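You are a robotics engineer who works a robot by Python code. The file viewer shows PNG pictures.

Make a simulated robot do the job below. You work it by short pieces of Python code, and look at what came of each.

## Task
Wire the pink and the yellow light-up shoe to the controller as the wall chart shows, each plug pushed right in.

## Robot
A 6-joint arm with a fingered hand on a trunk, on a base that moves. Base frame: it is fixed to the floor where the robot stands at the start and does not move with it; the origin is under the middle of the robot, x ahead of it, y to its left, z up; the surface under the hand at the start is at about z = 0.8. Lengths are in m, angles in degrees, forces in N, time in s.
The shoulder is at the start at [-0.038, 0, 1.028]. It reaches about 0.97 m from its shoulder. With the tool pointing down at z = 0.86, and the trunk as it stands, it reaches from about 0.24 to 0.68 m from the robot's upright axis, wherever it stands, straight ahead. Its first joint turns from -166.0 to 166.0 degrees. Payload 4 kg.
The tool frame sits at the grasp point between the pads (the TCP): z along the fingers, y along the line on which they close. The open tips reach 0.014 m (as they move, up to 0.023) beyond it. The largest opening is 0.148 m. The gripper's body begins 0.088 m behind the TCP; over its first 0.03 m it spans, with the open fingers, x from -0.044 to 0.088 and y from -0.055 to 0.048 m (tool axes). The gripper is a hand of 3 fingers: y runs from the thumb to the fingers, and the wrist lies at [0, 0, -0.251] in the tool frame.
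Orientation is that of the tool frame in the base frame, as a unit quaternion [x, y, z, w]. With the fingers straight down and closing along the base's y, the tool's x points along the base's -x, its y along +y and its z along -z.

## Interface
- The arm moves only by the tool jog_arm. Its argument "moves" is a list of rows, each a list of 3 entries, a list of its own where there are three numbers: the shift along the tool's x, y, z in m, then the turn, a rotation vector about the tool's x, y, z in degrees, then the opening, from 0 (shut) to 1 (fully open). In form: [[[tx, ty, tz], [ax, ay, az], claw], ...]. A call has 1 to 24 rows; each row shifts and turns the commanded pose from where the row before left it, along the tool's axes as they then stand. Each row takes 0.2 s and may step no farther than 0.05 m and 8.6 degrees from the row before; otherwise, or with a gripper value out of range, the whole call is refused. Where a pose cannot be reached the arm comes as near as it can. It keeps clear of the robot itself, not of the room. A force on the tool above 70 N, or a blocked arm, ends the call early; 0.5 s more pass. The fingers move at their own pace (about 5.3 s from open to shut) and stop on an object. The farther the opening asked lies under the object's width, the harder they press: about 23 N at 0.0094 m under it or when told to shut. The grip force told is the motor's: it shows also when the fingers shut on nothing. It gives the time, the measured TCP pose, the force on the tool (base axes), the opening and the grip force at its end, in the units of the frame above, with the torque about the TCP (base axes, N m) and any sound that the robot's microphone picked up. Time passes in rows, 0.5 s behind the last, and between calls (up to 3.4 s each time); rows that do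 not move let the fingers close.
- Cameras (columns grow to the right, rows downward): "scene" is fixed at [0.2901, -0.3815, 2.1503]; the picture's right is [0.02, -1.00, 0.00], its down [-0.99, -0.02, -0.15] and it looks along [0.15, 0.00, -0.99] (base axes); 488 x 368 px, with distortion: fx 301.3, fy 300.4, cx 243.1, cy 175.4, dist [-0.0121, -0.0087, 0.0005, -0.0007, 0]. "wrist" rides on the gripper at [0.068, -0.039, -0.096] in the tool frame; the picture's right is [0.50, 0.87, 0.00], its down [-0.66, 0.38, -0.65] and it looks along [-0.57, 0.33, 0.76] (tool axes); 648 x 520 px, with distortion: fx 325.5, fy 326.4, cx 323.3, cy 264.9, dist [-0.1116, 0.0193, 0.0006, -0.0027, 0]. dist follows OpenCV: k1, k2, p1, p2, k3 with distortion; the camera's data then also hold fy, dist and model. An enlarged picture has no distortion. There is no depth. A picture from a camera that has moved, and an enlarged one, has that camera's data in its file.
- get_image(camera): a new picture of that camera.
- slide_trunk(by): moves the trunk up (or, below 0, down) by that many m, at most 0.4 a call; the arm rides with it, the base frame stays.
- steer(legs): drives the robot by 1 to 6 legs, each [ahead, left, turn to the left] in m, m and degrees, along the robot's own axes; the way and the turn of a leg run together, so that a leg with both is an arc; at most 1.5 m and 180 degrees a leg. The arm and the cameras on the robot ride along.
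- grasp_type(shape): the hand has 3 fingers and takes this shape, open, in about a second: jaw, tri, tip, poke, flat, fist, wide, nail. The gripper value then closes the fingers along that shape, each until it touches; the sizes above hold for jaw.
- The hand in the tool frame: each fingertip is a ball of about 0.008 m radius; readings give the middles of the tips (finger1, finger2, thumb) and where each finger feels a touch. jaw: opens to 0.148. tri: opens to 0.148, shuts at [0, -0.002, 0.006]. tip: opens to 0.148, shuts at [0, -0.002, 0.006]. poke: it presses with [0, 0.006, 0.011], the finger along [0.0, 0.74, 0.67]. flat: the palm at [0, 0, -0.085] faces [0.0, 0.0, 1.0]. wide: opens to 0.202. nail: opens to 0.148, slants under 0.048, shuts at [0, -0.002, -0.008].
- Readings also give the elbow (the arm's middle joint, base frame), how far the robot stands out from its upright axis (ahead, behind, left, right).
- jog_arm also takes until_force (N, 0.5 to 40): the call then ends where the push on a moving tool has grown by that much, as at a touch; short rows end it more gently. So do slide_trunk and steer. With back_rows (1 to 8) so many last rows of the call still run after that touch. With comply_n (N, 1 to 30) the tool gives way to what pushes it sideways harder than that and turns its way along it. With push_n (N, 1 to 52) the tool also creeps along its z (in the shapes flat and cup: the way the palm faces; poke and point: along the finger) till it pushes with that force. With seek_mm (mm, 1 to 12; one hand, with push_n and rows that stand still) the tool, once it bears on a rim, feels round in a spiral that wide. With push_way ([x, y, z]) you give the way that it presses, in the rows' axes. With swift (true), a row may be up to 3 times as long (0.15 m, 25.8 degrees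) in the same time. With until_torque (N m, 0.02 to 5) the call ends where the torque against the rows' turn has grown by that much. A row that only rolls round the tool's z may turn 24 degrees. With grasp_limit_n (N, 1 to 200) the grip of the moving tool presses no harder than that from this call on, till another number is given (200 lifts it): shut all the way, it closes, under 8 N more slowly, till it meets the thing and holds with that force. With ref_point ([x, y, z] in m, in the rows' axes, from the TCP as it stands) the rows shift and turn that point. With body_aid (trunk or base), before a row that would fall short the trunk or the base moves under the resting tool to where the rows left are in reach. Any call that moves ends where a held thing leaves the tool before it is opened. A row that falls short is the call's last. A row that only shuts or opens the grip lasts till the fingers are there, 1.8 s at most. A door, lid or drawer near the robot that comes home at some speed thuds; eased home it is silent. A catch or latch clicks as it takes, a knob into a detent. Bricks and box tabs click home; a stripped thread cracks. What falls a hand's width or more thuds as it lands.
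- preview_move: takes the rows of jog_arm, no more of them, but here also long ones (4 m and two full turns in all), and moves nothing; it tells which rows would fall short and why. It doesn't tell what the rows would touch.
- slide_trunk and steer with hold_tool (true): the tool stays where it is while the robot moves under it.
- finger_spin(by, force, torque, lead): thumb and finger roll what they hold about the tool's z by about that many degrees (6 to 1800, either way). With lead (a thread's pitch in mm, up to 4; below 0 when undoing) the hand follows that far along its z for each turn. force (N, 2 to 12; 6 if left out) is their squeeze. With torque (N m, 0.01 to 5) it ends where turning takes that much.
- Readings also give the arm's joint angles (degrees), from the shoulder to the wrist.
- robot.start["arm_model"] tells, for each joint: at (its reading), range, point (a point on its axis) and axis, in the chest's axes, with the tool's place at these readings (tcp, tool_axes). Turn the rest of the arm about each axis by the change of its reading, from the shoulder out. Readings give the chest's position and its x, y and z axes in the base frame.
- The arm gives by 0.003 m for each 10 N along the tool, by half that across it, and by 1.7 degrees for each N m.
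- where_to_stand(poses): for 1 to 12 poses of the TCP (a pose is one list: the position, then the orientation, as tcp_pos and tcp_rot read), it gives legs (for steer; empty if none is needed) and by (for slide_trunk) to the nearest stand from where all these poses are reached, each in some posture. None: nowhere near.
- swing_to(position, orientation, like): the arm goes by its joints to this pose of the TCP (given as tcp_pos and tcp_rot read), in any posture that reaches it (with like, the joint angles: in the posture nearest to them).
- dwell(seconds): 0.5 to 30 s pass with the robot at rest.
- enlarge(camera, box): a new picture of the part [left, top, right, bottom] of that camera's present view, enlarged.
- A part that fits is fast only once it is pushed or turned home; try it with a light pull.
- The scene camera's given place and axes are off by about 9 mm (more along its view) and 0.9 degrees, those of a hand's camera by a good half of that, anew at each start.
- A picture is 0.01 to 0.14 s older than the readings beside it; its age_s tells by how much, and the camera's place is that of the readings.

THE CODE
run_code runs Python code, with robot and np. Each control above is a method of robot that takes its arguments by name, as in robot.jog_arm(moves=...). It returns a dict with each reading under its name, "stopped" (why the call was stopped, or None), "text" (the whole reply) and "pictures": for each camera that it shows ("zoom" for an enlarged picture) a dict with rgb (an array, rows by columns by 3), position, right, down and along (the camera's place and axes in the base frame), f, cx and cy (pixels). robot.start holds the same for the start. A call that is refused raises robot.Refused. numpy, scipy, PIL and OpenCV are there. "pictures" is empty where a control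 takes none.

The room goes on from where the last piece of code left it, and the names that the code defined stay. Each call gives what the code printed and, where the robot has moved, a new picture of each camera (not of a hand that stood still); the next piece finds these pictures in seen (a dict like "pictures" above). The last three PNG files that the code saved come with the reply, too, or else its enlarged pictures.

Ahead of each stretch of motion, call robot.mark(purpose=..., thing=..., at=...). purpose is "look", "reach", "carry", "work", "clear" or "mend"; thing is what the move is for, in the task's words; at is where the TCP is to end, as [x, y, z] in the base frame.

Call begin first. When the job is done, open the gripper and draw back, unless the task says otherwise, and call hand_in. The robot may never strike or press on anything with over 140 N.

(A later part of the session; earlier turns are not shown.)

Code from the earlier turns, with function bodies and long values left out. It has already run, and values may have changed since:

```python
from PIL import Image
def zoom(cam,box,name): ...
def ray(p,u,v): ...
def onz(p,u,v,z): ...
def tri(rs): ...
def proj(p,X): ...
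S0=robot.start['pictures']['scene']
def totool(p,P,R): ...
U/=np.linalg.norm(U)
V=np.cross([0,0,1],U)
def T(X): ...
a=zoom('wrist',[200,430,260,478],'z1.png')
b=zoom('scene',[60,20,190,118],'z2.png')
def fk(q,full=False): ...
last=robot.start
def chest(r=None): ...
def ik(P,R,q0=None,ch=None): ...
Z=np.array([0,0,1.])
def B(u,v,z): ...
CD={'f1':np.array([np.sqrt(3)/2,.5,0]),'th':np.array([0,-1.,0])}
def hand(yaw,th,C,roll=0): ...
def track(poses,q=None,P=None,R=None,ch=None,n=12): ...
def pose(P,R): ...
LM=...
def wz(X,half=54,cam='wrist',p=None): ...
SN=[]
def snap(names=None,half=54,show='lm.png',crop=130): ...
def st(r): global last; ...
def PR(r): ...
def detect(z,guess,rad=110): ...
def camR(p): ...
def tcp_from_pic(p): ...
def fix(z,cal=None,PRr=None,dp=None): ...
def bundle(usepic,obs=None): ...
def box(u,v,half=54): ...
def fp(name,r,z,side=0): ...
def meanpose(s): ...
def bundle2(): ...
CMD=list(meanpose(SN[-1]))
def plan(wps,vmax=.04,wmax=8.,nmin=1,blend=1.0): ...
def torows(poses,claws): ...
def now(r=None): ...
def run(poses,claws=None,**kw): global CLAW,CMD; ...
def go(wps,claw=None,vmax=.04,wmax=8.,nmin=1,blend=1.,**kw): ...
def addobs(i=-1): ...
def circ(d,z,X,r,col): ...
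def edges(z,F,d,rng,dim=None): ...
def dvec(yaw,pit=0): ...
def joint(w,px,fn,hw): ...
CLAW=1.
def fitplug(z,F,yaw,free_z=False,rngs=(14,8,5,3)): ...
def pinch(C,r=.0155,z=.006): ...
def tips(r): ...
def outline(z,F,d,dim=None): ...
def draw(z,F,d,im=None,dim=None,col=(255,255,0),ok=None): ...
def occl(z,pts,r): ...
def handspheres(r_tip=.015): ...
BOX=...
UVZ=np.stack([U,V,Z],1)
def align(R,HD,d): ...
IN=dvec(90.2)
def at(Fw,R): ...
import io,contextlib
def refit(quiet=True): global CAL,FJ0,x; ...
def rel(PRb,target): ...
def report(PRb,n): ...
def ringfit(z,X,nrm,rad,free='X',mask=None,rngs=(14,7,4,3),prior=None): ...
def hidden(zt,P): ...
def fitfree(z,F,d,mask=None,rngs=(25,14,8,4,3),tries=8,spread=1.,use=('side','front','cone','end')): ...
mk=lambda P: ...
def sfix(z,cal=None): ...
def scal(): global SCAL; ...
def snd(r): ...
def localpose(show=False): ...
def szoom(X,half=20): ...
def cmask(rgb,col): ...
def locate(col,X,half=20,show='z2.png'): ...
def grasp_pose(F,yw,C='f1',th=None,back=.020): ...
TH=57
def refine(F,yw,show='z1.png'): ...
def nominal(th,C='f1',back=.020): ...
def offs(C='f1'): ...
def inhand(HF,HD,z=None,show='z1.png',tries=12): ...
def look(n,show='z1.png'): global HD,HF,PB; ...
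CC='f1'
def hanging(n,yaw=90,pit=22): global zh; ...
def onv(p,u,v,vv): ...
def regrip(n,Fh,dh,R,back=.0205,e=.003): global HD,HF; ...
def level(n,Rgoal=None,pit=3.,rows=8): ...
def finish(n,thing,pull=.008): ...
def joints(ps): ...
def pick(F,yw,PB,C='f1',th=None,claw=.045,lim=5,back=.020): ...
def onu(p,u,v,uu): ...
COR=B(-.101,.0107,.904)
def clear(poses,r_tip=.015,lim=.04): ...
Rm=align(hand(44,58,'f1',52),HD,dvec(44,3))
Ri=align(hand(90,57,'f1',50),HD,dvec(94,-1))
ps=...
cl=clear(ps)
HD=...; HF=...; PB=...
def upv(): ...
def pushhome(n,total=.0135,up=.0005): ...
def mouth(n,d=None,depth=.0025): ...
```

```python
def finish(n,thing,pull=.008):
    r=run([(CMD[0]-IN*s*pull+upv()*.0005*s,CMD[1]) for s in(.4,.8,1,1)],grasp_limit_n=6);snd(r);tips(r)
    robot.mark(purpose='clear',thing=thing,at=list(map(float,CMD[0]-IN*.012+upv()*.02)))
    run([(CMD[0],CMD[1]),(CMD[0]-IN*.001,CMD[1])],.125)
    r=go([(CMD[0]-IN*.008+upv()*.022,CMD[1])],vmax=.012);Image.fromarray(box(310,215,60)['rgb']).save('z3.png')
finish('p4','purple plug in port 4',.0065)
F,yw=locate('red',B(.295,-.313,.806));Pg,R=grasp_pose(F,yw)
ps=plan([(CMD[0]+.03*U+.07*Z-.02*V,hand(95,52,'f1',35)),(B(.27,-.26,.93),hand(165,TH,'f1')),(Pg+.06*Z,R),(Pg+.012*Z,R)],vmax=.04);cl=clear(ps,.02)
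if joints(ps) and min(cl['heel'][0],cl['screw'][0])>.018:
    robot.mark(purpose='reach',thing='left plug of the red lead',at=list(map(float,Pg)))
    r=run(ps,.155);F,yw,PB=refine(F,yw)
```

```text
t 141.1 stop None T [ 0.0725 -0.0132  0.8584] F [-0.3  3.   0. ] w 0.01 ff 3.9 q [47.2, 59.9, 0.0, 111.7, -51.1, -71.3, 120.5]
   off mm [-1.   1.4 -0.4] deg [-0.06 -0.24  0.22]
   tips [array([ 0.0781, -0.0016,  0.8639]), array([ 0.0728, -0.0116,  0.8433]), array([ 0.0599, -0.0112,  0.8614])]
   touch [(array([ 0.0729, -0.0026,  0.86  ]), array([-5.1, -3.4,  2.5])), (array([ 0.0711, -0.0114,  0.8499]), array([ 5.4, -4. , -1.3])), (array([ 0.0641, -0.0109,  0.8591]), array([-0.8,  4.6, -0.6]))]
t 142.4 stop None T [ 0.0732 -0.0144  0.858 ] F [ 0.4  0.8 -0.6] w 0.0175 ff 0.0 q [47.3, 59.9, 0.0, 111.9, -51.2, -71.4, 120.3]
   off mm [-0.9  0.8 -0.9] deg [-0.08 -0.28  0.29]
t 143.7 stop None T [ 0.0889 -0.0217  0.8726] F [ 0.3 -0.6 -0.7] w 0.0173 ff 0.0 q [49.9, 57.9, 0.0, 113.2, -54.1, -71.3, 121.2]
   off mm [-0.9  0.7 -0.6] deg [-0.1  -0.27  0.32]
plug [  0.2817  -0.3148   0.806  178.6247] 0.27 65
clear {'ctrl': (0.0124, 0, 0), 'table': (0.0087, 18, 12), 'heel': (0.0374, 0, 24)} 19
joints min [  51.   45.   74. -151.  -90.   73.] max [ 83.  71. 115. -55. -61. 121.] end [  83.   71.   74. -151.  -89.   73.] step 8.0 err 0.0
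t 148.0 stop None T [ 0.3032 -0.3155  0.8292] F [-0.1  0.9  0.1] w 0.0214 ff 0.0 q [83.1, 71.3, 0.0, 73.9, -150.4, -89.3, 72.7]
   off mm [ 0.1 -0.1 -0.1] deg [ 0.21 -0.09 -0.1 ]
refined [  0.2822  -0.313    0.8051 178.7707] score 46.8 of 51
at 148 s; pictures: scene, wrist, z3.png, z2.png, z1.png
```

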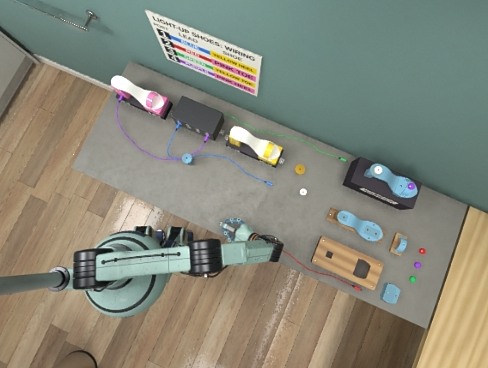

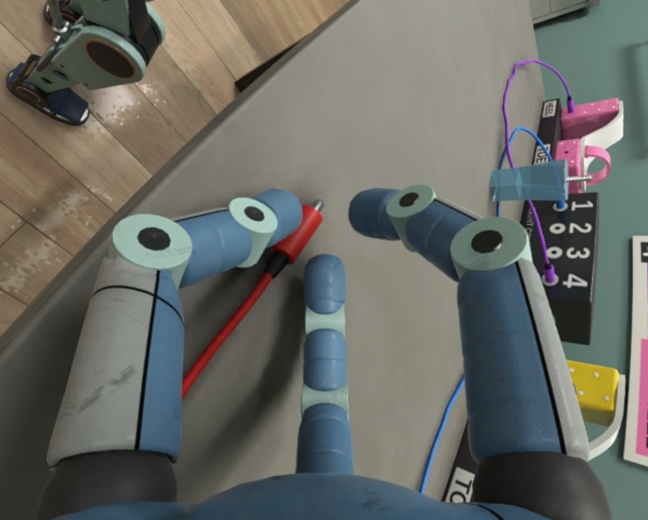

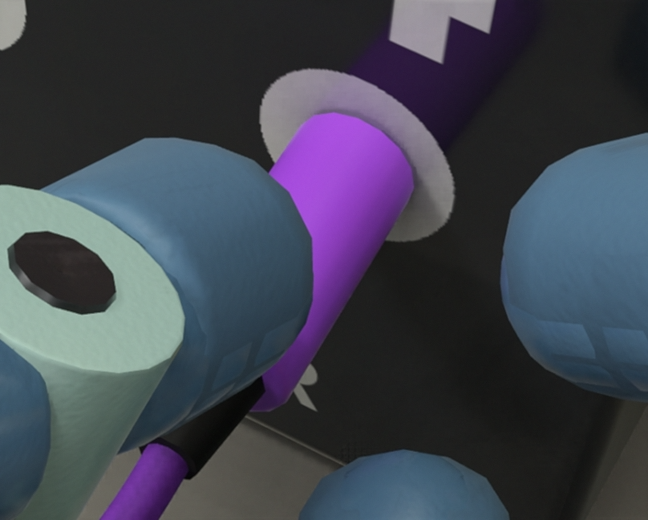

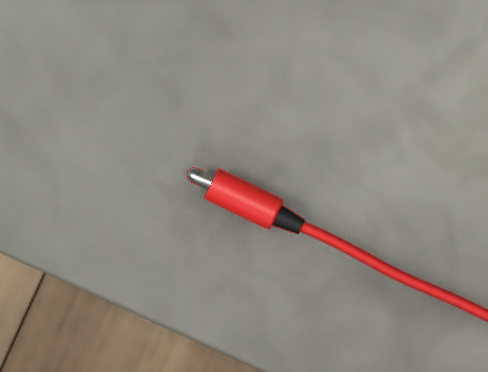

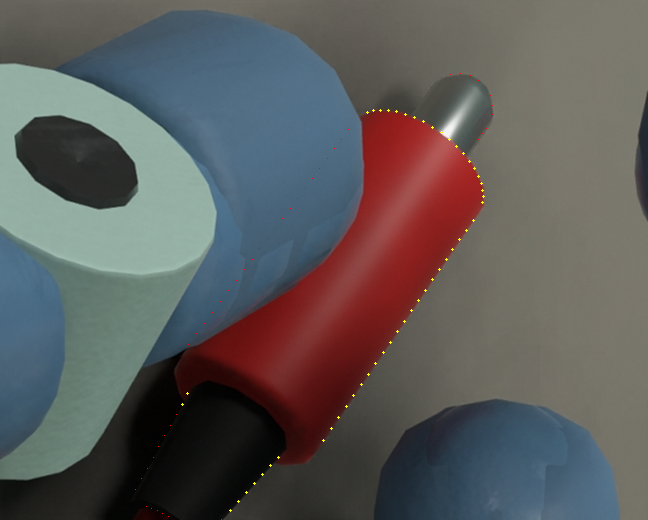

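```python
HF,HD=pick(F,yw,PB,back=.0185)
robot.mark(purpose='carry',thing='red plug to the pink toe',at=list(map(float,at(LM['pT'],hand(90,57,'f1'))[0])))
r=go([(CMD[0]+.025*Z-.006*U,CMD[1])],vmax=.008);tips(r)
HF,HD=inhand(HF,HD);offs()
if not r['stopped'] and r['finger_force']>1.5:
    Rc=align(hand(45,TH,'f1'),HD,dvec(45))
    ps=plan([at(B(.05,-.285,.855),hand(175,TH,'f1')),at(B(-.2,-.24,.88),hand(155,TH,'f1')),at(B(-.215,-.09,.925),hand(100,TH,'f1')),at(COR+dvec(45)*.02+Z*.035-V*.015-U*.01,Rc),at(COR+dvec(45)*.02+Z*.018,Rc)],vmax=.035,wmax=7.5);cl=clear(ps)
    if joints(ps) and min(cl['heel'][0],cl['screw'][0])>.018:
        r=run(ps);tips(r);HF,HD=inhand(HF,HD);offs();PB=now()
```

```text
t 149.7 stop stopped in row 6: the force on the tool changed by as much as was asked; the commanded pose now lies on the row's line, as far along as the tool got T [ 0.3021 -0.3108  0.8191] F [ 0.8 -0.   1.4] w 0.0185 ff 0.0 q [82.4, 72.7, 0.0, 72.4, -150.5, -89.1, 73.2]
   off mm [0.3 2.5 4.8] deg [-0.05 -0.4   0.12]
t 152.0 stop None T [ 0.3023 -0.3119  0.8157] F [-0.9 -1.2  3.8] w 0.0096 ff 5.0 q [82.4, 73.1, 0.0, 72.2, -150.6, -89.0, 73.2]
   off mm [-0.4 -1.8 -1.4] deg [-0.07  0.06  0.09]
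   tips [array([ 0.2958, -0.3124,  0.8189]), array([ 0.3009, -0.301 ,  0.8079]), array([ 0.3006, -0.3218,  0.8081])]
   touch [None, (array([ 0.2993, -0.3058,  0.8082]), array([ 3.3, -3.7,  1.1])), (array([ 0.2981, -0.3186,  0.8053]), array([-2.4,  2.3,  3.7]))]
[[0.005, 0.0031, 0.0034], [-0.011, 0.0072, 0.0053], [-0.0006, -0.0109, 0.0052]]
t 153.5 stop None T [ 0.2963 -0.3103  0.8414] F [ 0.3  0.2 -0.2] w 0.0101 ff 3.1 q [82.3, 69.4, 0.0, 75.9, -150.4, -89.2, 73.3]
   off mm [ 0.6  1.5 -0.3] deg [-0.03  0.24 -0.13]
   tips [array([ 0.2893, -0.3106,  0.8453]), array([ 0.2954, -0.299 ,  0.8313]), array([ 0.2948, -0.3224,  0.8314])]
   touch [None, (array([ 0.2945, -0.3052,  0.8297]), array([ 2.3, -5.9,  1.6])), (array([ 0.2951, -0.3168,  0.8295]), array([-4.3,  4. ,  0.9]))]
in hand: score 32.7 of 59 med 0.27 shift mm [-2.3  0.6  2. ] turn 2.4 F [-0.0009  0.0018  0.0243] d [0.4528 0.3153 0.834 ]
   pinch above axis mm 4.1 behind front 19.2 | top finger above 18.0 behind 13.3 beta 33.4
clear {'ctrl': (0.0134, 31, 9), 'ptoe': (0.0335, 31, 22), 'table': (0.0231, 0, 12)} 32
joints min [  -8.   34.   78. -150.  -88.   25.] max [ 82.  69. 147.  90. -48.  73.] end [ -4.  45. 100.  90. -52.  25.] step 12.0 err 0.0
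at 154 s; pictures: scene, wrist, z1.png
```

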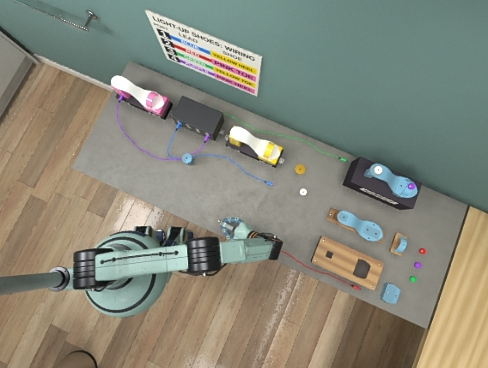

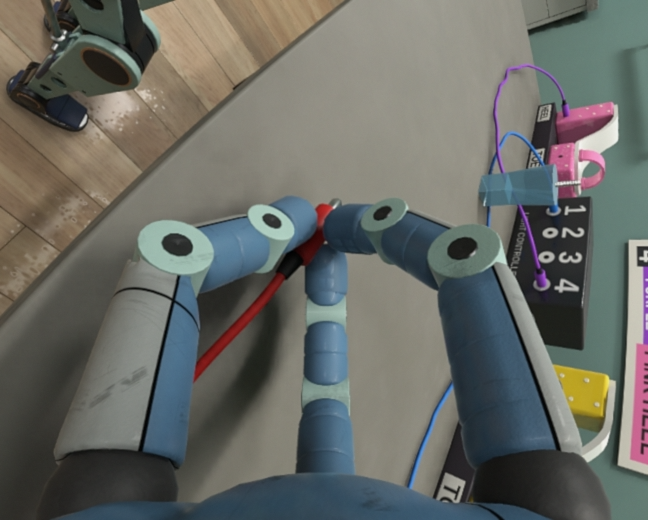

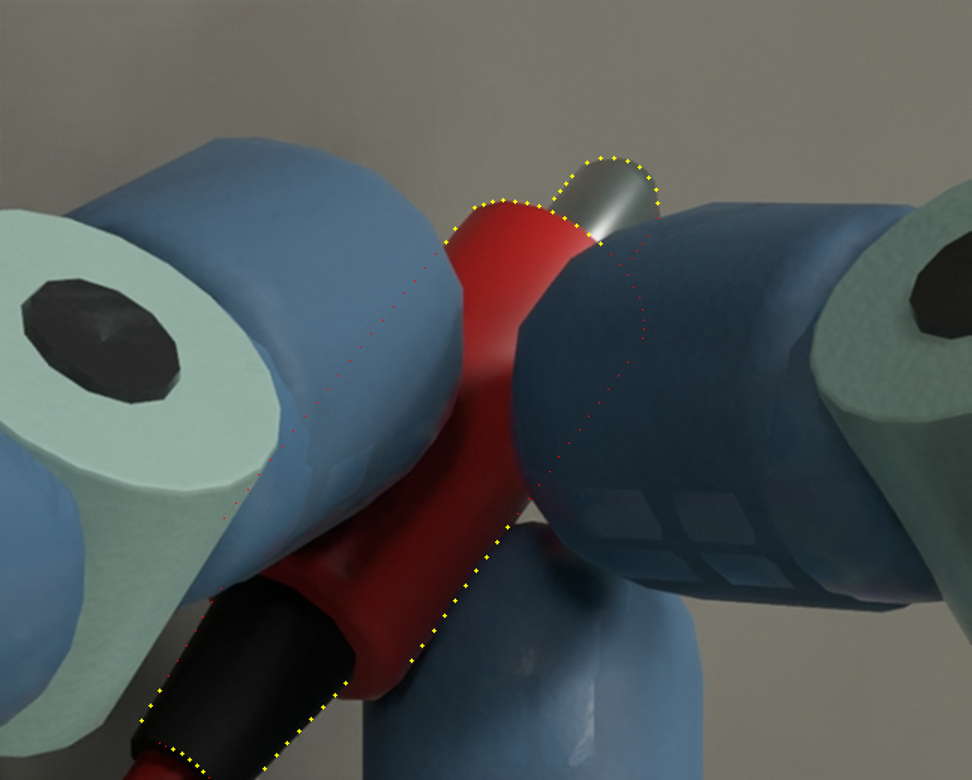

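```python
ps=plan([at(B(.05,-.275,.855),hand(178,TH,'f1')),at(B(-.21,-.215,.885),hand(163,TH,'f1')),at(B(-.22,-.075,.925),hand(110,TH,'f1')),at(COR+dvec(45)*.02+Z*.035-V*.015-U*.01,Rc),at(COR+dvec(45)*.02+Z*.018,Rc)],vmax=.035,wmax=7.5);cl=clear(ps)
if joints(ps) and min(cl['heel'][0],cl['screw'][0])>.018:
    r=run(ps);tips(r);HF,HD=inhand(HF,HD);offs();PB=now()
```

```text
clear {'ctrl': (0.0134, 33, 9), 'ptoe': (0.0335, 33, 22), 'table': (0.023, 0, 12)} 34
joints min [  -6.   34.   78. -150.  -88.   25.] max [ 82.  69. 140.  90. -47.  73.] end [ -4.  45. 100.  90. -52.  25.] step 11.0 err 0.0
t 158.9 stop None T [-0.201  -0.0861  0.941 ] F [ 0.9 -1.1  0.3] w 0.0086 ff 2.1 q [-0.9, 33.4, 0.0, 134.3, 10.4, -50.8, 58.8]
   off mm [2.3 2.2 2.7] deg [ 0.11  0.22 -0.25]
t 161.5 stop None T [-0.0988  0.013   0.9364] F [ 0.5  0.4 -0.3] w 0.0103 ff 3.2 q [-3.4, 44.8, 0.0, 100.0, 90.6, -51.2, 24.2]
   off mm [3.5 1.8 0.9] deg [-0.15  0.39 -0.08]
   tips [array([-0.0929,  0.0187,  0.9409]), array([-0.0888,  0.0054,  0.927 ]), array([-0.1056,  0.0216,  0.9276])]
   touch [None, (array([-0.094 ,  0.0097,  0.9258]), array([ 2.3, -6.4,  0.4])), (array([-0.101 ,  0.0178,  0.9263]), array([-3.7,  4.7,  1. ]))]
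in hand: score 31.0 of 60 med 0.37 shift mm [-0.   0.1 -0.5] turn 4.7 F [0.0006 0.0015 0.0231] d [0.5246 0.297  0.7979]
   pinch above axis mm 3.9 behind front 18.3 | top finger above 17.2 behind 10.8 beta 37.1
at 162 s; pictures: scene, wrist, z1.png
```

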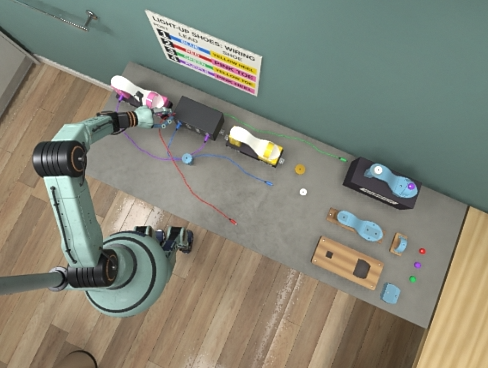

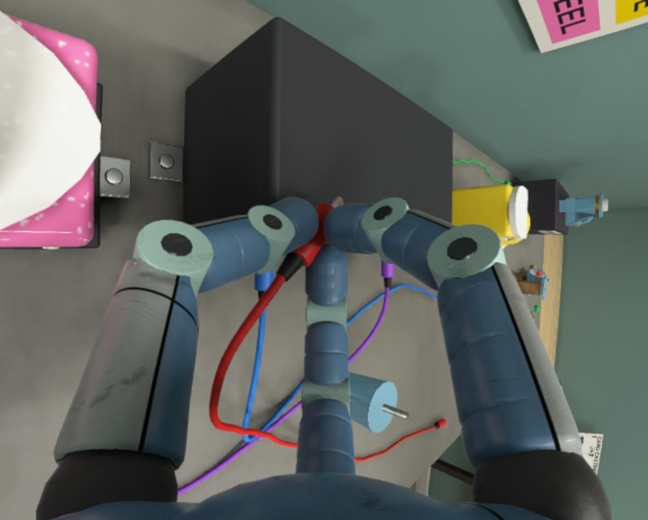

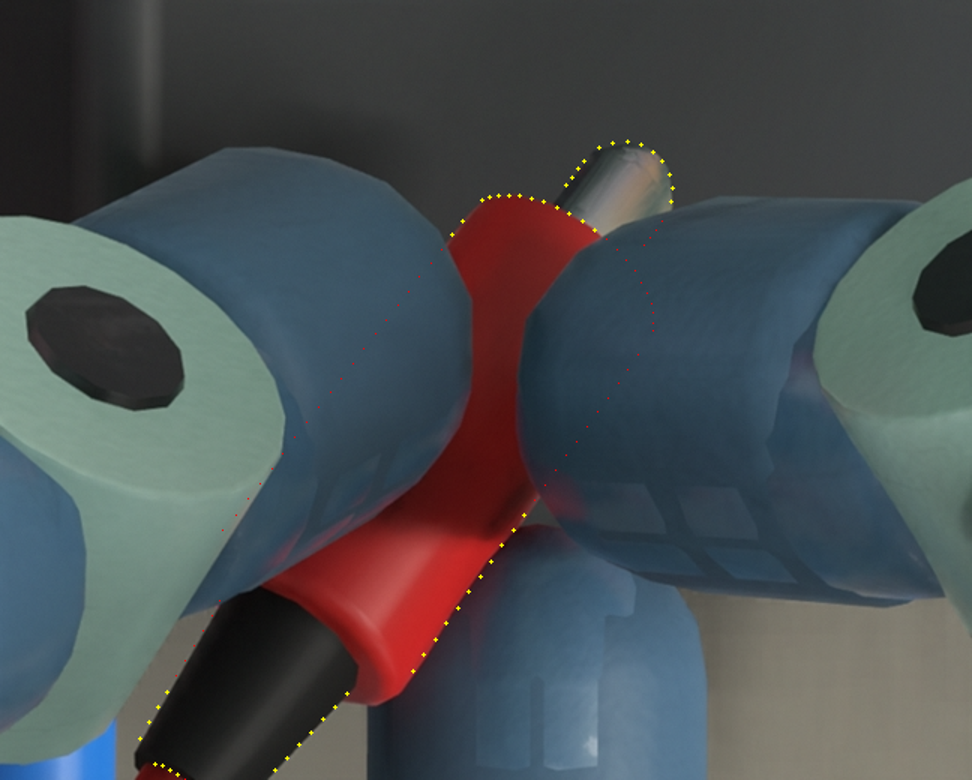

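```python
def seat(COR,head,pit=2.):
    global HF,HD
    t=np.array(last['fingertips']);ab=[1,2] if CC=='f1' else [0,1];back=(HF-t[ab].mean(0))@HD
    Rc=align(PB[1],HD,dvec(head,pit));Pc,Rcc=rel(PB,at(COR+dvec(head,pit)*(back-.0005)+Z*.006,Rc))
    robot.mark(purpose='work',thing='seat the plug deeper between the fingers',at=list(map(float,Pc-.006*Z)))
    r=run([(Pc+h*Z,Rcc) for h in(.009,.005,.002,0,-.0015,-.003,-.0045)],until_force=4);tips(r)
    if r['finger_force']<1.5:return r
    P0,R0=CMD;dn=list(map(float,R0.T@-Z))
    r=run([(P0-Z*h,R0) for h in(.001,.0015,.002,.003,.004,.0045,.0055,.0065,.0065)],[CLAW,CLAW,.065,.09,.09,.09,.12,.12,.12],push_n=4.5,push_way=dn);tips(r)
    r=run([tuple(CMD)]*4,.02,grasp_limit_n=4);tips(r);print(r['fingertips'],(CMD[0]-Pc)[2])
    HF,HD=inhand(HF+R0.T@Z*.0075,HD);offs(CC);return r
r=seat(COR,45)
```

```text
t 163.7 stop stopped in row 7: the force on the tool changed by as much as was asked; the commanded pose now lies on the row's line, as far along as the tool got T [-0.1055  0.009   0.9222] F [-0.5  0.1  1.6] w 0.0096 ff 4.1 q [-4.2, 47.1, 0.0, 97.3, 94.8, -52.2, 23.3]
   off mm [1.  0.9 4.7] deg [-0.02  0.13 -0.11]
   tips [array([-0.1001,  0.0134,  0.9267]), array([-0.0961,  0.0018,  0.9154]), array([-0.1122,  0.0183,  0.9135])]
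   touch [None, (array([-0.0994,  0.0062,  0.9125]), array([ 1. , -5.7,  2.3])), (array([-0.1082,  0.0141,  0.9127]), array([-3.5,  4.7,  0.3]))]
t 165.6 stop None T [-0.1037  0.0092  0.9148] F [ 0.2 -0.3  1.6] w 0.0179 ff 0.0 q [-4.1, 47.8, 0.0, 97.2, 94.2, -52.1, 24.0]
   off mm [ 1.6 -0.5 -0.3] deg [-0.02 -0.02  0.03]
   tips [array([-0.0979,  0.0158,  0.9234]), array([-0.0922, -0.0006,  0.9071]), array([-0.1144,  0.0196,  0.9053])]
   touch [(array([-0.0957,  0.0193,  0.9169]), array([-2.2, -2.3,  7. ])), None, None]
t 167.0 stop None T [-0.1036  0.0095  0.9143] F [ 0.2 -0.   0.7] w 0.0093 ff 2.6 q [-4.1, 47.9, 0.0, 97.2, 94.2, -52.1, 24.0]
   off mm [ 0.2  0.3 -0.5] deg [-0.05  0.01  0.04]
   tips [array([-0.0944,  0.0193,  0.9232]), array([-0.0932,  0.0024,  0.9066]), array([-0.1092,  0.0173,  0.9074])]
   touch [(array([-0.0958,  0.018 ,  0.9171]), array([-5.3, -3.1,  1.9])), (array([-0.0997,  0.0061,  0.9099]), array([ 4.9, -5.5, -3.5])), (array([-0.106 ,  0.0142,  0.9092]), array([-0.9,  4.6, -1. ]))]
[[0.0131, 0.0068, 0.0065], [-0.0106, 0.008, 0.0069], [0.0004, -0.0109, 0.0058]] -0.006637442892122869
in hand: score 44.0 of 75 med 0.32 shift mm [3.5 1.5 3.5] turn 10.7 F [0.0097 0.0024 0.023 ] d [0.5365 0.114  0.8362]
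   pinch above axis mm -3.6 behind front 22.3 | top finger above 13.1 behind 11.5 beta 32.0
at 167 s; pictures: scene, wrist, z1.png
```

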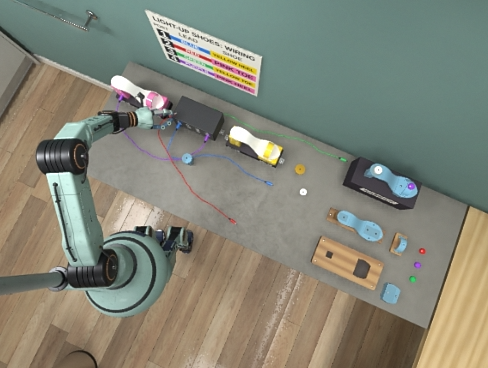

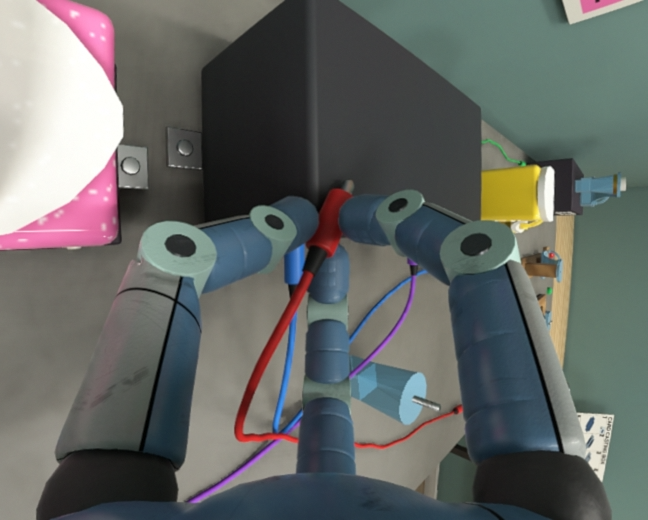

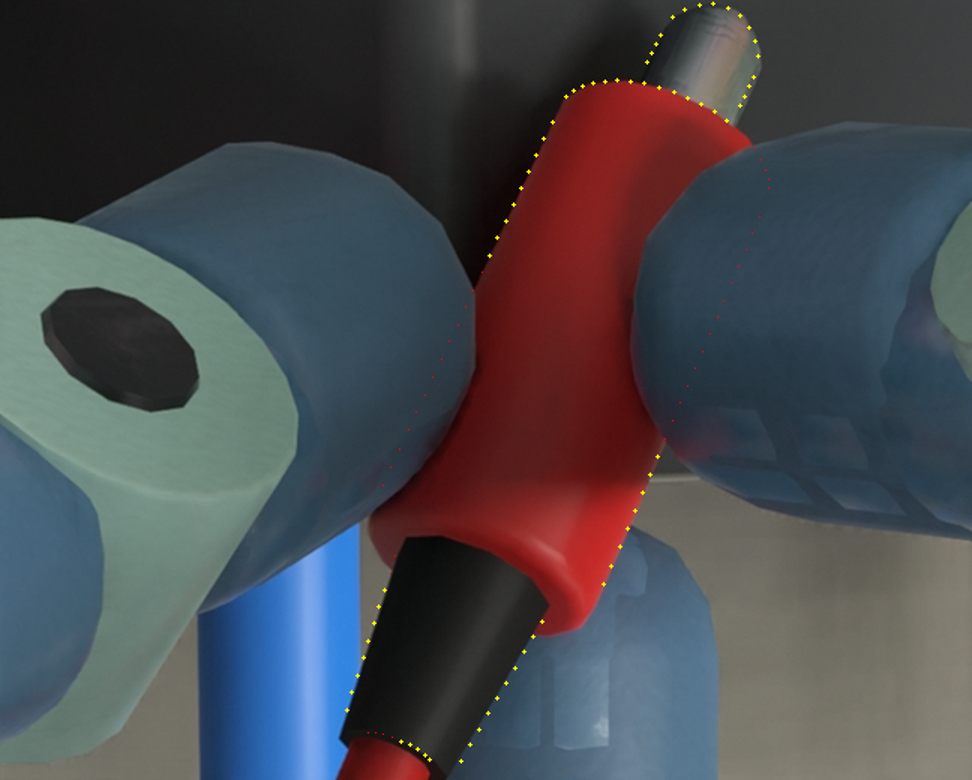

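```python
Ri=align(hand(90,57,'f1'),HD,IN)
ps=plan([(CMD[0]+.012*Z-.003*dvec(45),CMD[1]),at(B(-.15,-.025,.91),align(hand(65,57,'f1'),HD,dvec(70))),at(LM['pT']-IN*.022+Z*.012,Ri),at(LM['pT']-IN*.018,Ri)],vmax=.02,wmax=6);cl=clear(ps)
if joints(ps):
    robot.mark(purpose='carry',thing='red plug to the pink toe',at=list(map(float,at(LM['pT'],Ri)[0])))
    r=run(ps);tips(r);HF,HD=inhand(HF,HD,box(325,222,62));offs();snap(show=None);addobs();PB=refit();report(PB,'pT')
```

```text
clear {'ctrl': (0.0039, 0, 9), 'pbase': (0.0332, 11, 18), 'ptoe': (0.0163, 0, 22)} 12
joints min [-11.  44.  98.  47. -52.  24.] max [ -4.  51. 115.  94. -52.  51.] end [ -9.  51. 114.  47. -52.  51.] step 7.0 err 0.0
t 169.9 stop None T [-0.2102 -0.0305  0.8596] F [-0.6  0.1  0.1] w 0.0088 ff 3.3 q [-9.6, 50.9, 0.0, 113.1, 47.7, -51.6, 50.9]
   off mm [-1.8  2.1  0.2] deg [ 0.24  0.35 -0.14]
   tips [array([-0.2089, -0.0171,  0.8682]), array([-0.198 , -0.0292,  0.8509]), array([-0.2197, -0.0264,  0.8518])]
   touch [(array([-0.209 , -0.0183,  0.8618]), array([-5.3, -2.9,  2.3])), (array([-0.2049, -0.0301,  0.8525]), array([ 3.5, -5.6, -2.5])), (array([-0.2148, -0.0257,  0.8535]), array([-0.3,  5.3,  0.4]))]
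in hand: score 43.9 of 75 med 0.31 shift mm [-0.1 -0.1 -0.1] turn 1.0 F [0.0099 0.0024 0.0228] d [0.5518 0.114  0.8262]
   pinch above axis mm -3.5 behind front 22.3 | top finger above 13.0 behind 11.2 beta 32.9
36 pT [4.  1.9] [4.2 6.5]
cal [-1.9507  0.9141 -2.4487] [-0.3029 -0.3218 -0.0262] sd [0.3196 0.2087 0.4435] [0.0444 0.039  0.0535]
pin tip - socket mm [-2.2 -6.3  0.5] yaw 90.5 pitch 1.2
at 170 s; pictures: scene, wrist, z1.png
```

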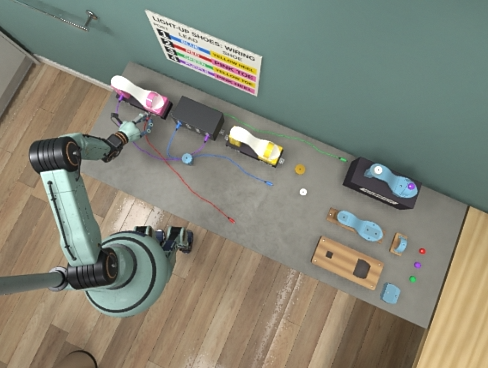

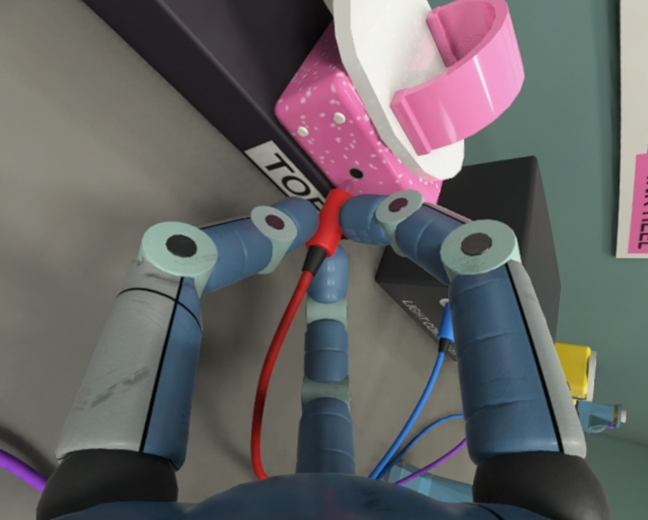

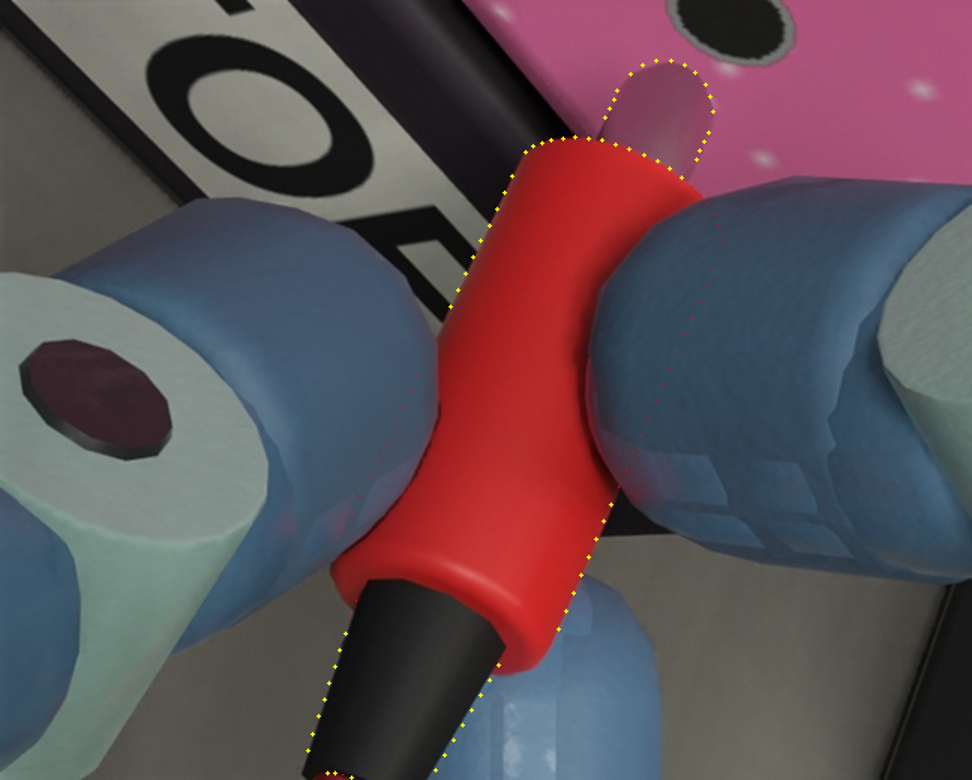

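```python
robot.mark(purpose='work',thing='push the red plug into the pink toe',at=list(map(float,at(LM['pT'],CMD[1])[0])))
if mouth('pT',dvec(90.2,2)):r=pushhome('pT',.014)
```

```text
t 171.2 stop None T [-0.2074 -0.0228  0.857 ] F [-0.2 -0.7  0. ] w 0.0089 ff 3.2 q [-9.0, 51.7, 0.0, 111.9, 47.1, -51.9, 50.7]
   off mm [-0.4  0.8 -1.1] deg [0.05 0.12 0.11]
in hand: score 45.1 of 73 med 0.41 shift mm [ 0.2 -0.1 -0.5] turn 1.2 F [0.0097 0.0024 0.0225] d [0.5345 0.1184 0.8368]
   pinch above axis mm -3.9 behind front 21.9 | top finger above 12.8 behind 12.0 beta 32.0
no landmark
pin tip - socket mm [ 1.5  0.9 -1.4] yaw 89.7 pitch 0.9
t 173.6 stop None T [-0.2084 -0.0117  0.8587] F [-1.2 -8.9  2.7] w 0.0095 ff 11.9 q [-8.2, 52.0, 0.0, 110.2, 47.0, -50.9, 49.5]
   off mm [-1.7 -2.2 -0. ] deg [0.2  0.04 0.24]
   >> heard: snap
in hand: score 33.0 of 72 med 0.43 shift mm [-0.  -0.5 -2. ] turn 3.1 F [0.0088 0.0016 0.021 ] d [0.49   0.105  0.8654]
   pinch above axis mm -4.9 behind front 20.3 | top finger above 10.7 behind 11.1 beta 28.9
no landmark
pin tip - socket mm [-0.3 10.2 -0.5] yaw 89.3 pitch -2.1
   tips [array([-0.2068,  0.0001,  0.8658]), array([-0.1979, -0.0112,  0.8503]), array([-0.2167, -0.0082,  0.8506])]
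   touch [(array([-0.2077,  0.0026,  0.8612]), array([-1.8, -2.5,  4.4])), (array([-0.2019, -0.0115,  0.8527]), array([ 3.3, -2.6, -2.1])), (array([-0.2124, -0.0084,  0.853 ]), array([-0.1,  4.8, -0.8]))]
at 174 s; pictures: scene, wrist, z1.png
```

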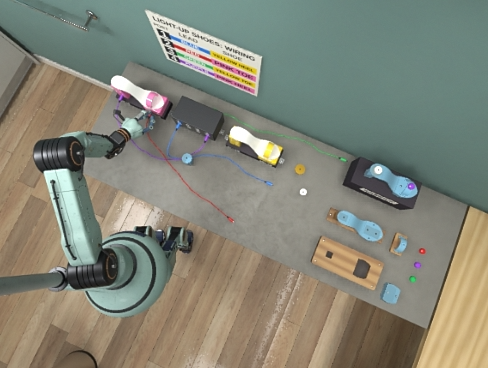

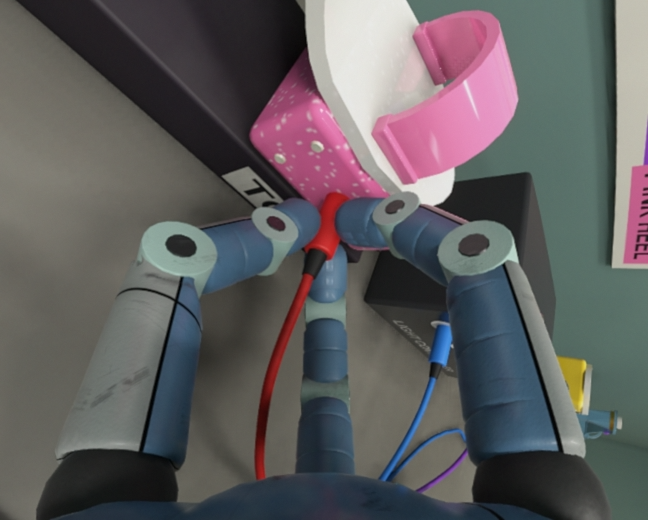

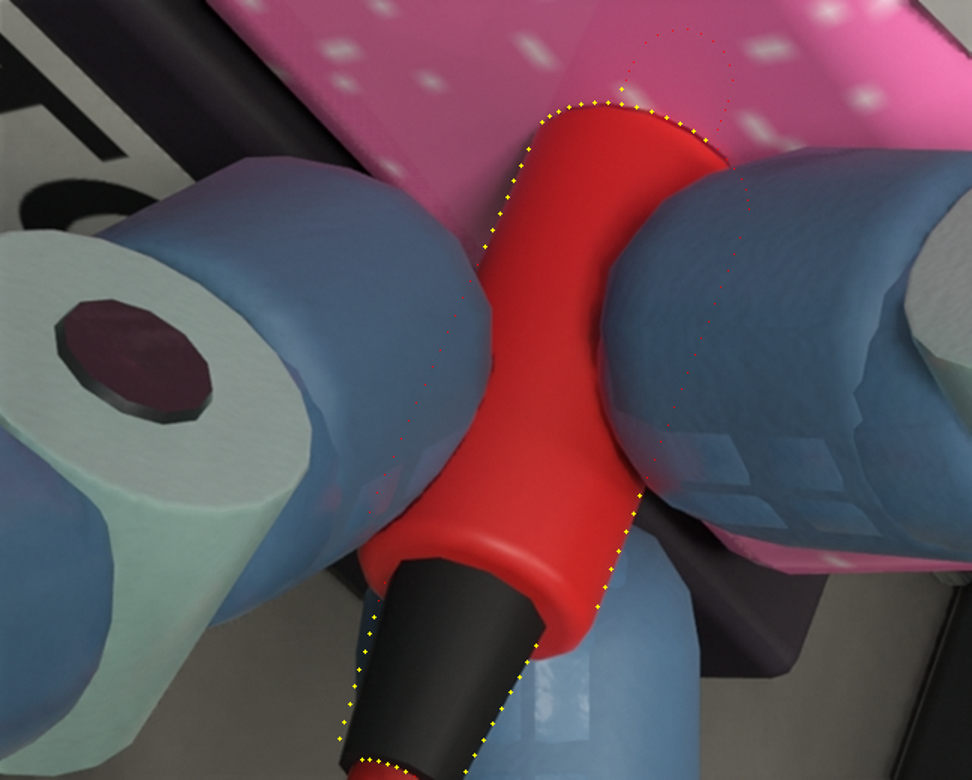

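```python
finish('pT','red plug in the pink toe',.0065)
def seated(beta,C):
    hd=CD[C]*np.sin(np.radians(beta))+Z*np.cos(np.radians(beta));up=CD[C]*np.cos(np.radians(beta))-Z*np.sin(np.radians(beta));return pinch(C,.0125)+up*.0038+hd*.0222,hd
def plugclear(poses,ns):
    S=handspheres(.0133);out=[]
    for n in ns:
        pts=np.array([[*(LM[n]-IN*s-Z*(max(0,s-.036)**2*3)),.006 if s<.027 else .003] for s in np.arange(0,.075,.004)])
        out.append(round(1000*min((np.linalg.norm((P+S[:,:3]@R.T)[:,None]-pts[None,:,:3],axis=2)-S[:,3:]-pts[None,:,3]).min() for P,R in poses)))
    return out
for C in('f1','th'):
  for beta,dy,dp in((32,0,0),(32,-5,-5),(38,-4,-4)):
    hf,hd=seated(beta,C);row=[]
    for roll in(-80,-65,-50,-35,-20):
        R=align(hand(90,90-beta,C,roll),hd,dvec(90+dy,dp));ps_=[(LM['p3']-IN*s-R@hf,R) for s in(0,.008,.014)]
        with contextlib.redirect_stdout(io.StringIO()):cl=clear(ps_,.0133)
        row.append((roll,round(1000*min(cl['heel'][0],cl['screw'][0])),round(1000*cl['table'][0]),plugclear(ps_,['p1','p2','p4'])))
    print(C,beta,dy,dp,row)
Image.fromarray(szoom(B(.05,-.14,.82),75)['rgb']).resize((976,744)).save('z2.png')
```

```text
t 174.6 stop None T [-0.2074 -0.0127  0.8583] F [0.  1.4 0.2] w 0.0087 ff 4.2 q [-8.4, 51.9, 0.0, 110.6, 47.0, -51.1, 49.8]
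   off mm [-0.3  3.1 -0.5] deg [0.16 0.14 0.15]
   tips [array([-0.2049, -0.0011,  0.8672]), array([-0.1965, -0.0125,  0.8502]), array([-0.2165, -0.0091,  0.8499])]
   touch [(array([-0.2062, -0.0012,  0.861 ]), array([-4.2, -3.8,  2.9])), (array([-0.2011, -0.0119,  0.8532]), array([ 4.4, -2.9, -1.7])), (array([-0.2118, -0.0081,  0.8521]), array([0.2, 5.2, 0.4]))]
t 175.9 stop None T [-0.2087 -0.016   0.8581] F [ 0.7 -0.9  0.3] w 0.0176 ff 0.0 q [-8.5, 51.9, 0.0, 110.8, 47.1, -51.2, 49.9]
   off mm [-1.6  0.9 -0.6] deg [0.09 0.09 0.12]
t 177.0 stop None T [-0.2047 -0.023   0.8816] F [-0.5  0.6 -0.1] w 0.0173 ff 0.0 q [-8.8, 48.3, 0.0, 113.8, 47.8, -50.9, 49.3]
   off mm [-1.   2.6 -0.2] deg [0.17 0.17 0.15]
f1 32 0 0 [(-80, 1, -24, [3, -9, 27]), (-65, -2, 6, [10, 3, 24]), (-50, -6, 16, [8, 8, 19]), (-35, -7, 25, [23, 1, 13]), (-20, -7, 33, [37, -7, 7])]
f1 32 -5 -5 [(-80, 12, -16, [-3, -7, 30]), (-65, 9, 13, [7, 4, 27]), (-50, 6, 22, [13, 0, 24]), (-35, 3, 31, [29, -4, 18]), (-20, -2, 36, [31, -12, 13])]
f1 38 -4 -4 [(-80, 20, -17, [-2, -8, 29]), (-65, 17, 14, [2, 4, 27]), (-50, 13, 24, [16, -3, 24]), (-35, 10, 32, [28, -7, 19]), (-20, 4, 38, [30, -9, 13])]
th 32 0 0 [(-80, 1, 4, [3, -9, 27]), (-65, -2, 9, [10, 3, 24]), (-50, -6, 16, [23, 8, 19]), (-35, -7, 25, [37, 1, 13]), (-20, -7, 33, [37, -7, 7])]
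th 32 -5 -5 [(-80, 12, 10, [-3, -7, 30]), (-65, 9, 15, [7, 4, 27]), (-50, 6, 22, [20, 0, 24]), (-35, 3, 31, [30, -4, 18]), (-20, -2, 36, [31, -12, 13])]
th 38 -4 -4 [(-80, 20, 10, [-2, -8, 29]), (-65, 17, 16, [2, 4, 27]), (-50, 13, 24, [18, -3, 24]), (-35, 10, 32, [28, -7, 19]), (-20, 4, 38, [30, -9, 13])]
at 177 s; pictures: scene, wrist, z3.png, z2.png
```

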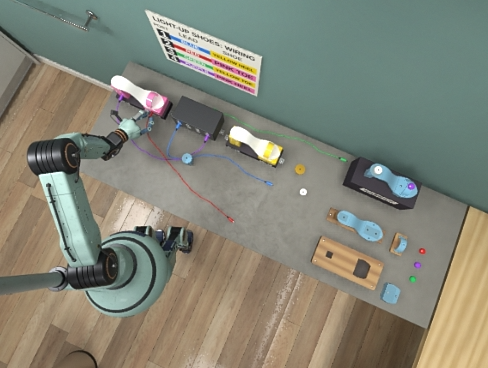

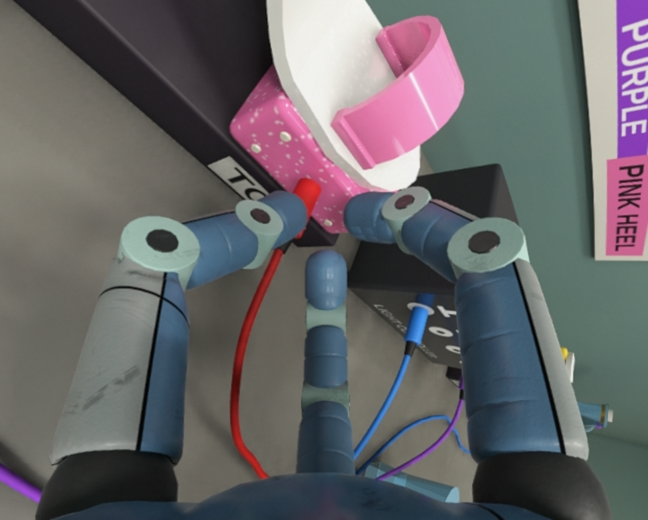

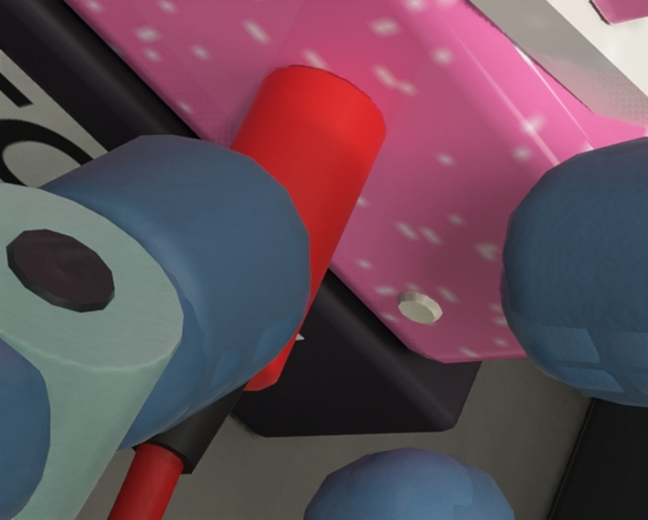

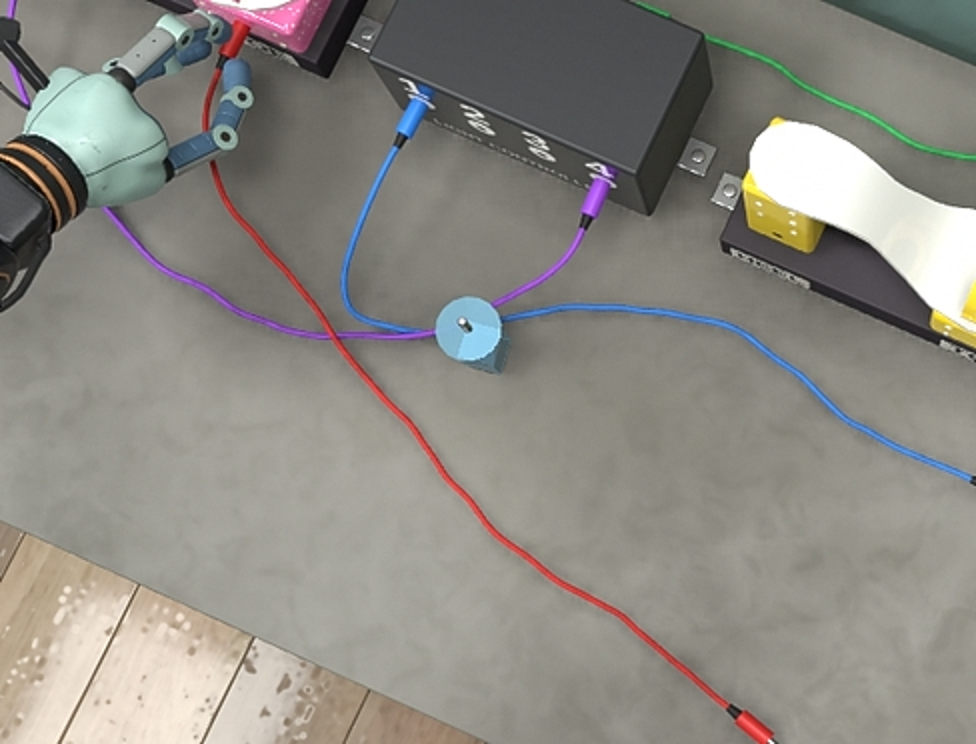

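```python
X,e=tri([ray(fix(a,PRr=meanpose(SN[0])),332,218),ray(sfix(b),402,149),ray(fix(SN[2]['p'],PRr=meanpose(SN[2])),222,361),ray(fix(SN[6]['p'],PRr=meanpose(SN[6])),606,284)][:3]);print('chart',T(X),e)
print('baseboard',T(onz(sfix(b),0,187,0)),T(onz(sfix(b),195,272,0)),'table back',T(onz(sfix(b),263,157,.8)),T(onz(sfix(S0),468,207,.8)))
w31=fix(SN[31]['p'],PRr=meanpose(SN[31]));w32=fix(SN[32]['p'],PRr=meanpose(SN[32]))
print('sole edge',T(onv(w32,550,108,.014)),'block top',T(onv(w32,512,122,.0123)),T(onv(w32,604,112,.0123)),'strap foot',T(onz(w32,540,99,.886)),T(onz(w32,578,98,.886)),'strap top',T(onv(w32,545,2,.048)))
Fg,ywg=locate('green',B(.665,.177,.806),show='z3.png')
F,yw=locate('blue',B(.40,-.063,.806))
zs=szoom(B(.68,.05,.82),55);Image.fromarray(zs['rgb']).resize((976,744)).save('z1.png')
```

```text
chart [-0.2129  0.226   0.9592] [np.float64(0.0005747942809955338), np.float64(0.0005086640824151963), np.float64(0.0005840825265952342)]
baseboard [-1.395   0.2171  0.    ] [-0.9409  0.2173  0.    ] table back [-0.4497  0.2095  0.8   ] [1.2712 0.2031 0.8   ]
sole edge [0.3288 0.014  0.8825] block top [0.3017 0.0123 0.8773] [0.3828 0.0123 0.8776] strap foot [0.3214 0.0176 0.886 ] [0.3524 0.0162 0.886 ] strap top [0.3274 0.048  0.9219]
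plug [0.6825 0.1734 0.806  2.3379] 0.48 65
plug [ 0.4164 -0.0671  0.806   1.4526] 0.48 65
at 177 s; pictures: z3.png, z2.png, z1.png
```

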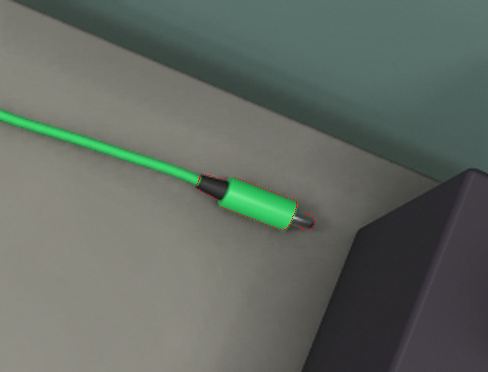

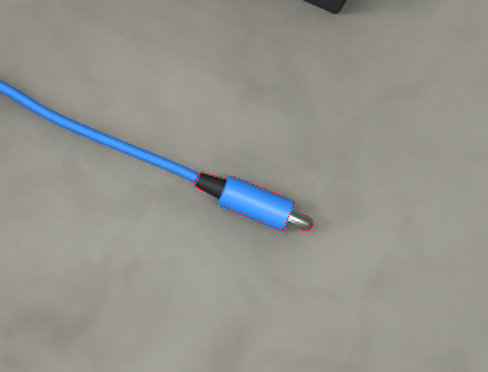

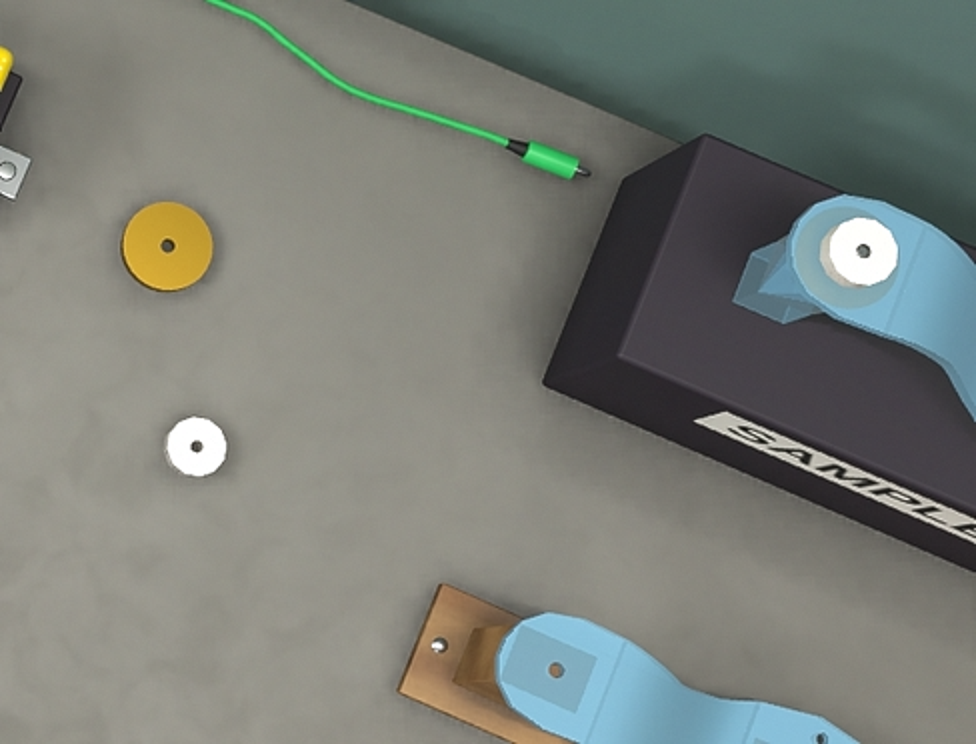

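```python
BOX['ytoe']=((.30,.0116,.8),(.395,.09,.886));BOX['ystrap']=((.32,.016,.8),(.355,.08,.925));BOX['yheel']=((.16,.018,.8),(.28,.08,.97));BOX['wall']=((-2,.229,0),(2,.3,3));BOX['pstrap']=((-.24,.015,.8),(-.205,.08,.925));BOX['sample']=((.708,.066,.8),(1.02,.19,.94));BOX['sshoe']=((.745,.09,.8),(1.,.17,1.05))
SK=9
def pick(F,yw,PB,C='f1',th=None,claw=.045,lim=5,back=.0185,skew=0):
    Pg,R=rel(PB,gp(F,yw,C,th,back,skew));h0=CMD[0][2]-Pg[2]
    r=run([(Pg+h*Z,R) for h in [h0*.6,h0*.35]+list(np.arange(.002,-.0051,-.0015))],.125,until_force=3)
    dn=list(map(float,CMD[1].T@-Z));P0,R0=CMD
    r=run([(P0,R0)]*2+[(P0-.0005*Z,R0)]+[(P0-.001*Z,R0)]*3,[.125]*2+[claw]*4,push_n=4,push_way=dn,grasp_limit_n=lim);tips(r);print(r['fingertips'])
    P,R_=now();return R_.T@(F-P),R_.T@dvec(yw+skew/2)
def gp(F,yw,C='f1',th=None,back=.0185,skew=0):return grasp_pose(F-dvec(yw)*back+dvec(yw+skew)*back,yw+skew,C,th,back)
Pg,R=gp(F,yw,skew=SK)
ps=plan([(B(-.17,-.07,.96),hand(80,52,'f1')),(B(.33,-.10,.96),hand(18,TH,'f1')),(Pg+.06*Z,R),(Pg+.012*Z,R)],vmax=.04);cl=clear(ps+[(Pg,R)],.02)
if joints(ps) and min(cl['heel'][0],cl['screw'][0])>.018 and cl['ystrap'][0]>0:
    robot.mark(purpose='reach',thing='free plug of the blue lead',at=list(map(float,Pg)))
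    r=run(ps,.155);F,yw,PB=refine(F,yw)
    Image.fromarray(szoom(B(.33,-.03,.86),35)['rgb']).save('z2.png')
```

```text
clear {'ptoe': (0.0189, 0, 0), 'ybase': (0.035, 22, 24), 'ytoe': (0.0068, 22, 119), 'yheel': (0.019, 18, 119), 'table': (-0.0033, 22, 12), 'ystrap': (0.0006, 21, 119), 'pstrap': (0.0213, 0, 0), 'screw': (0.0398, 8, 12)} 23
joints min [ -9.  29.  89.  48. -50.  31.] max [ 44.  62. 131.  78. -42.  49.] end [ 44.  62.  89.  78. -44.  33.] step 6.0 err 0.0
t 181.8 stop None T [ 0.3954 -0.0653  0.8268] F [-0.3  0.1 -1. ] w 0.0212 ff 0.1 q [43.5, 62.8, 0.0, 88.8, 78.0, -44.2, 33.0]
   off mm [-0.9  2.2 -2.7] deg [ 0.21  0.04 -0.25]
refined [ 0.4179 -0.0648  0.8059  1.3759] score 44.2 of 64
at 182 s; pictures: scene, wrist, z1.png, z2.png
```

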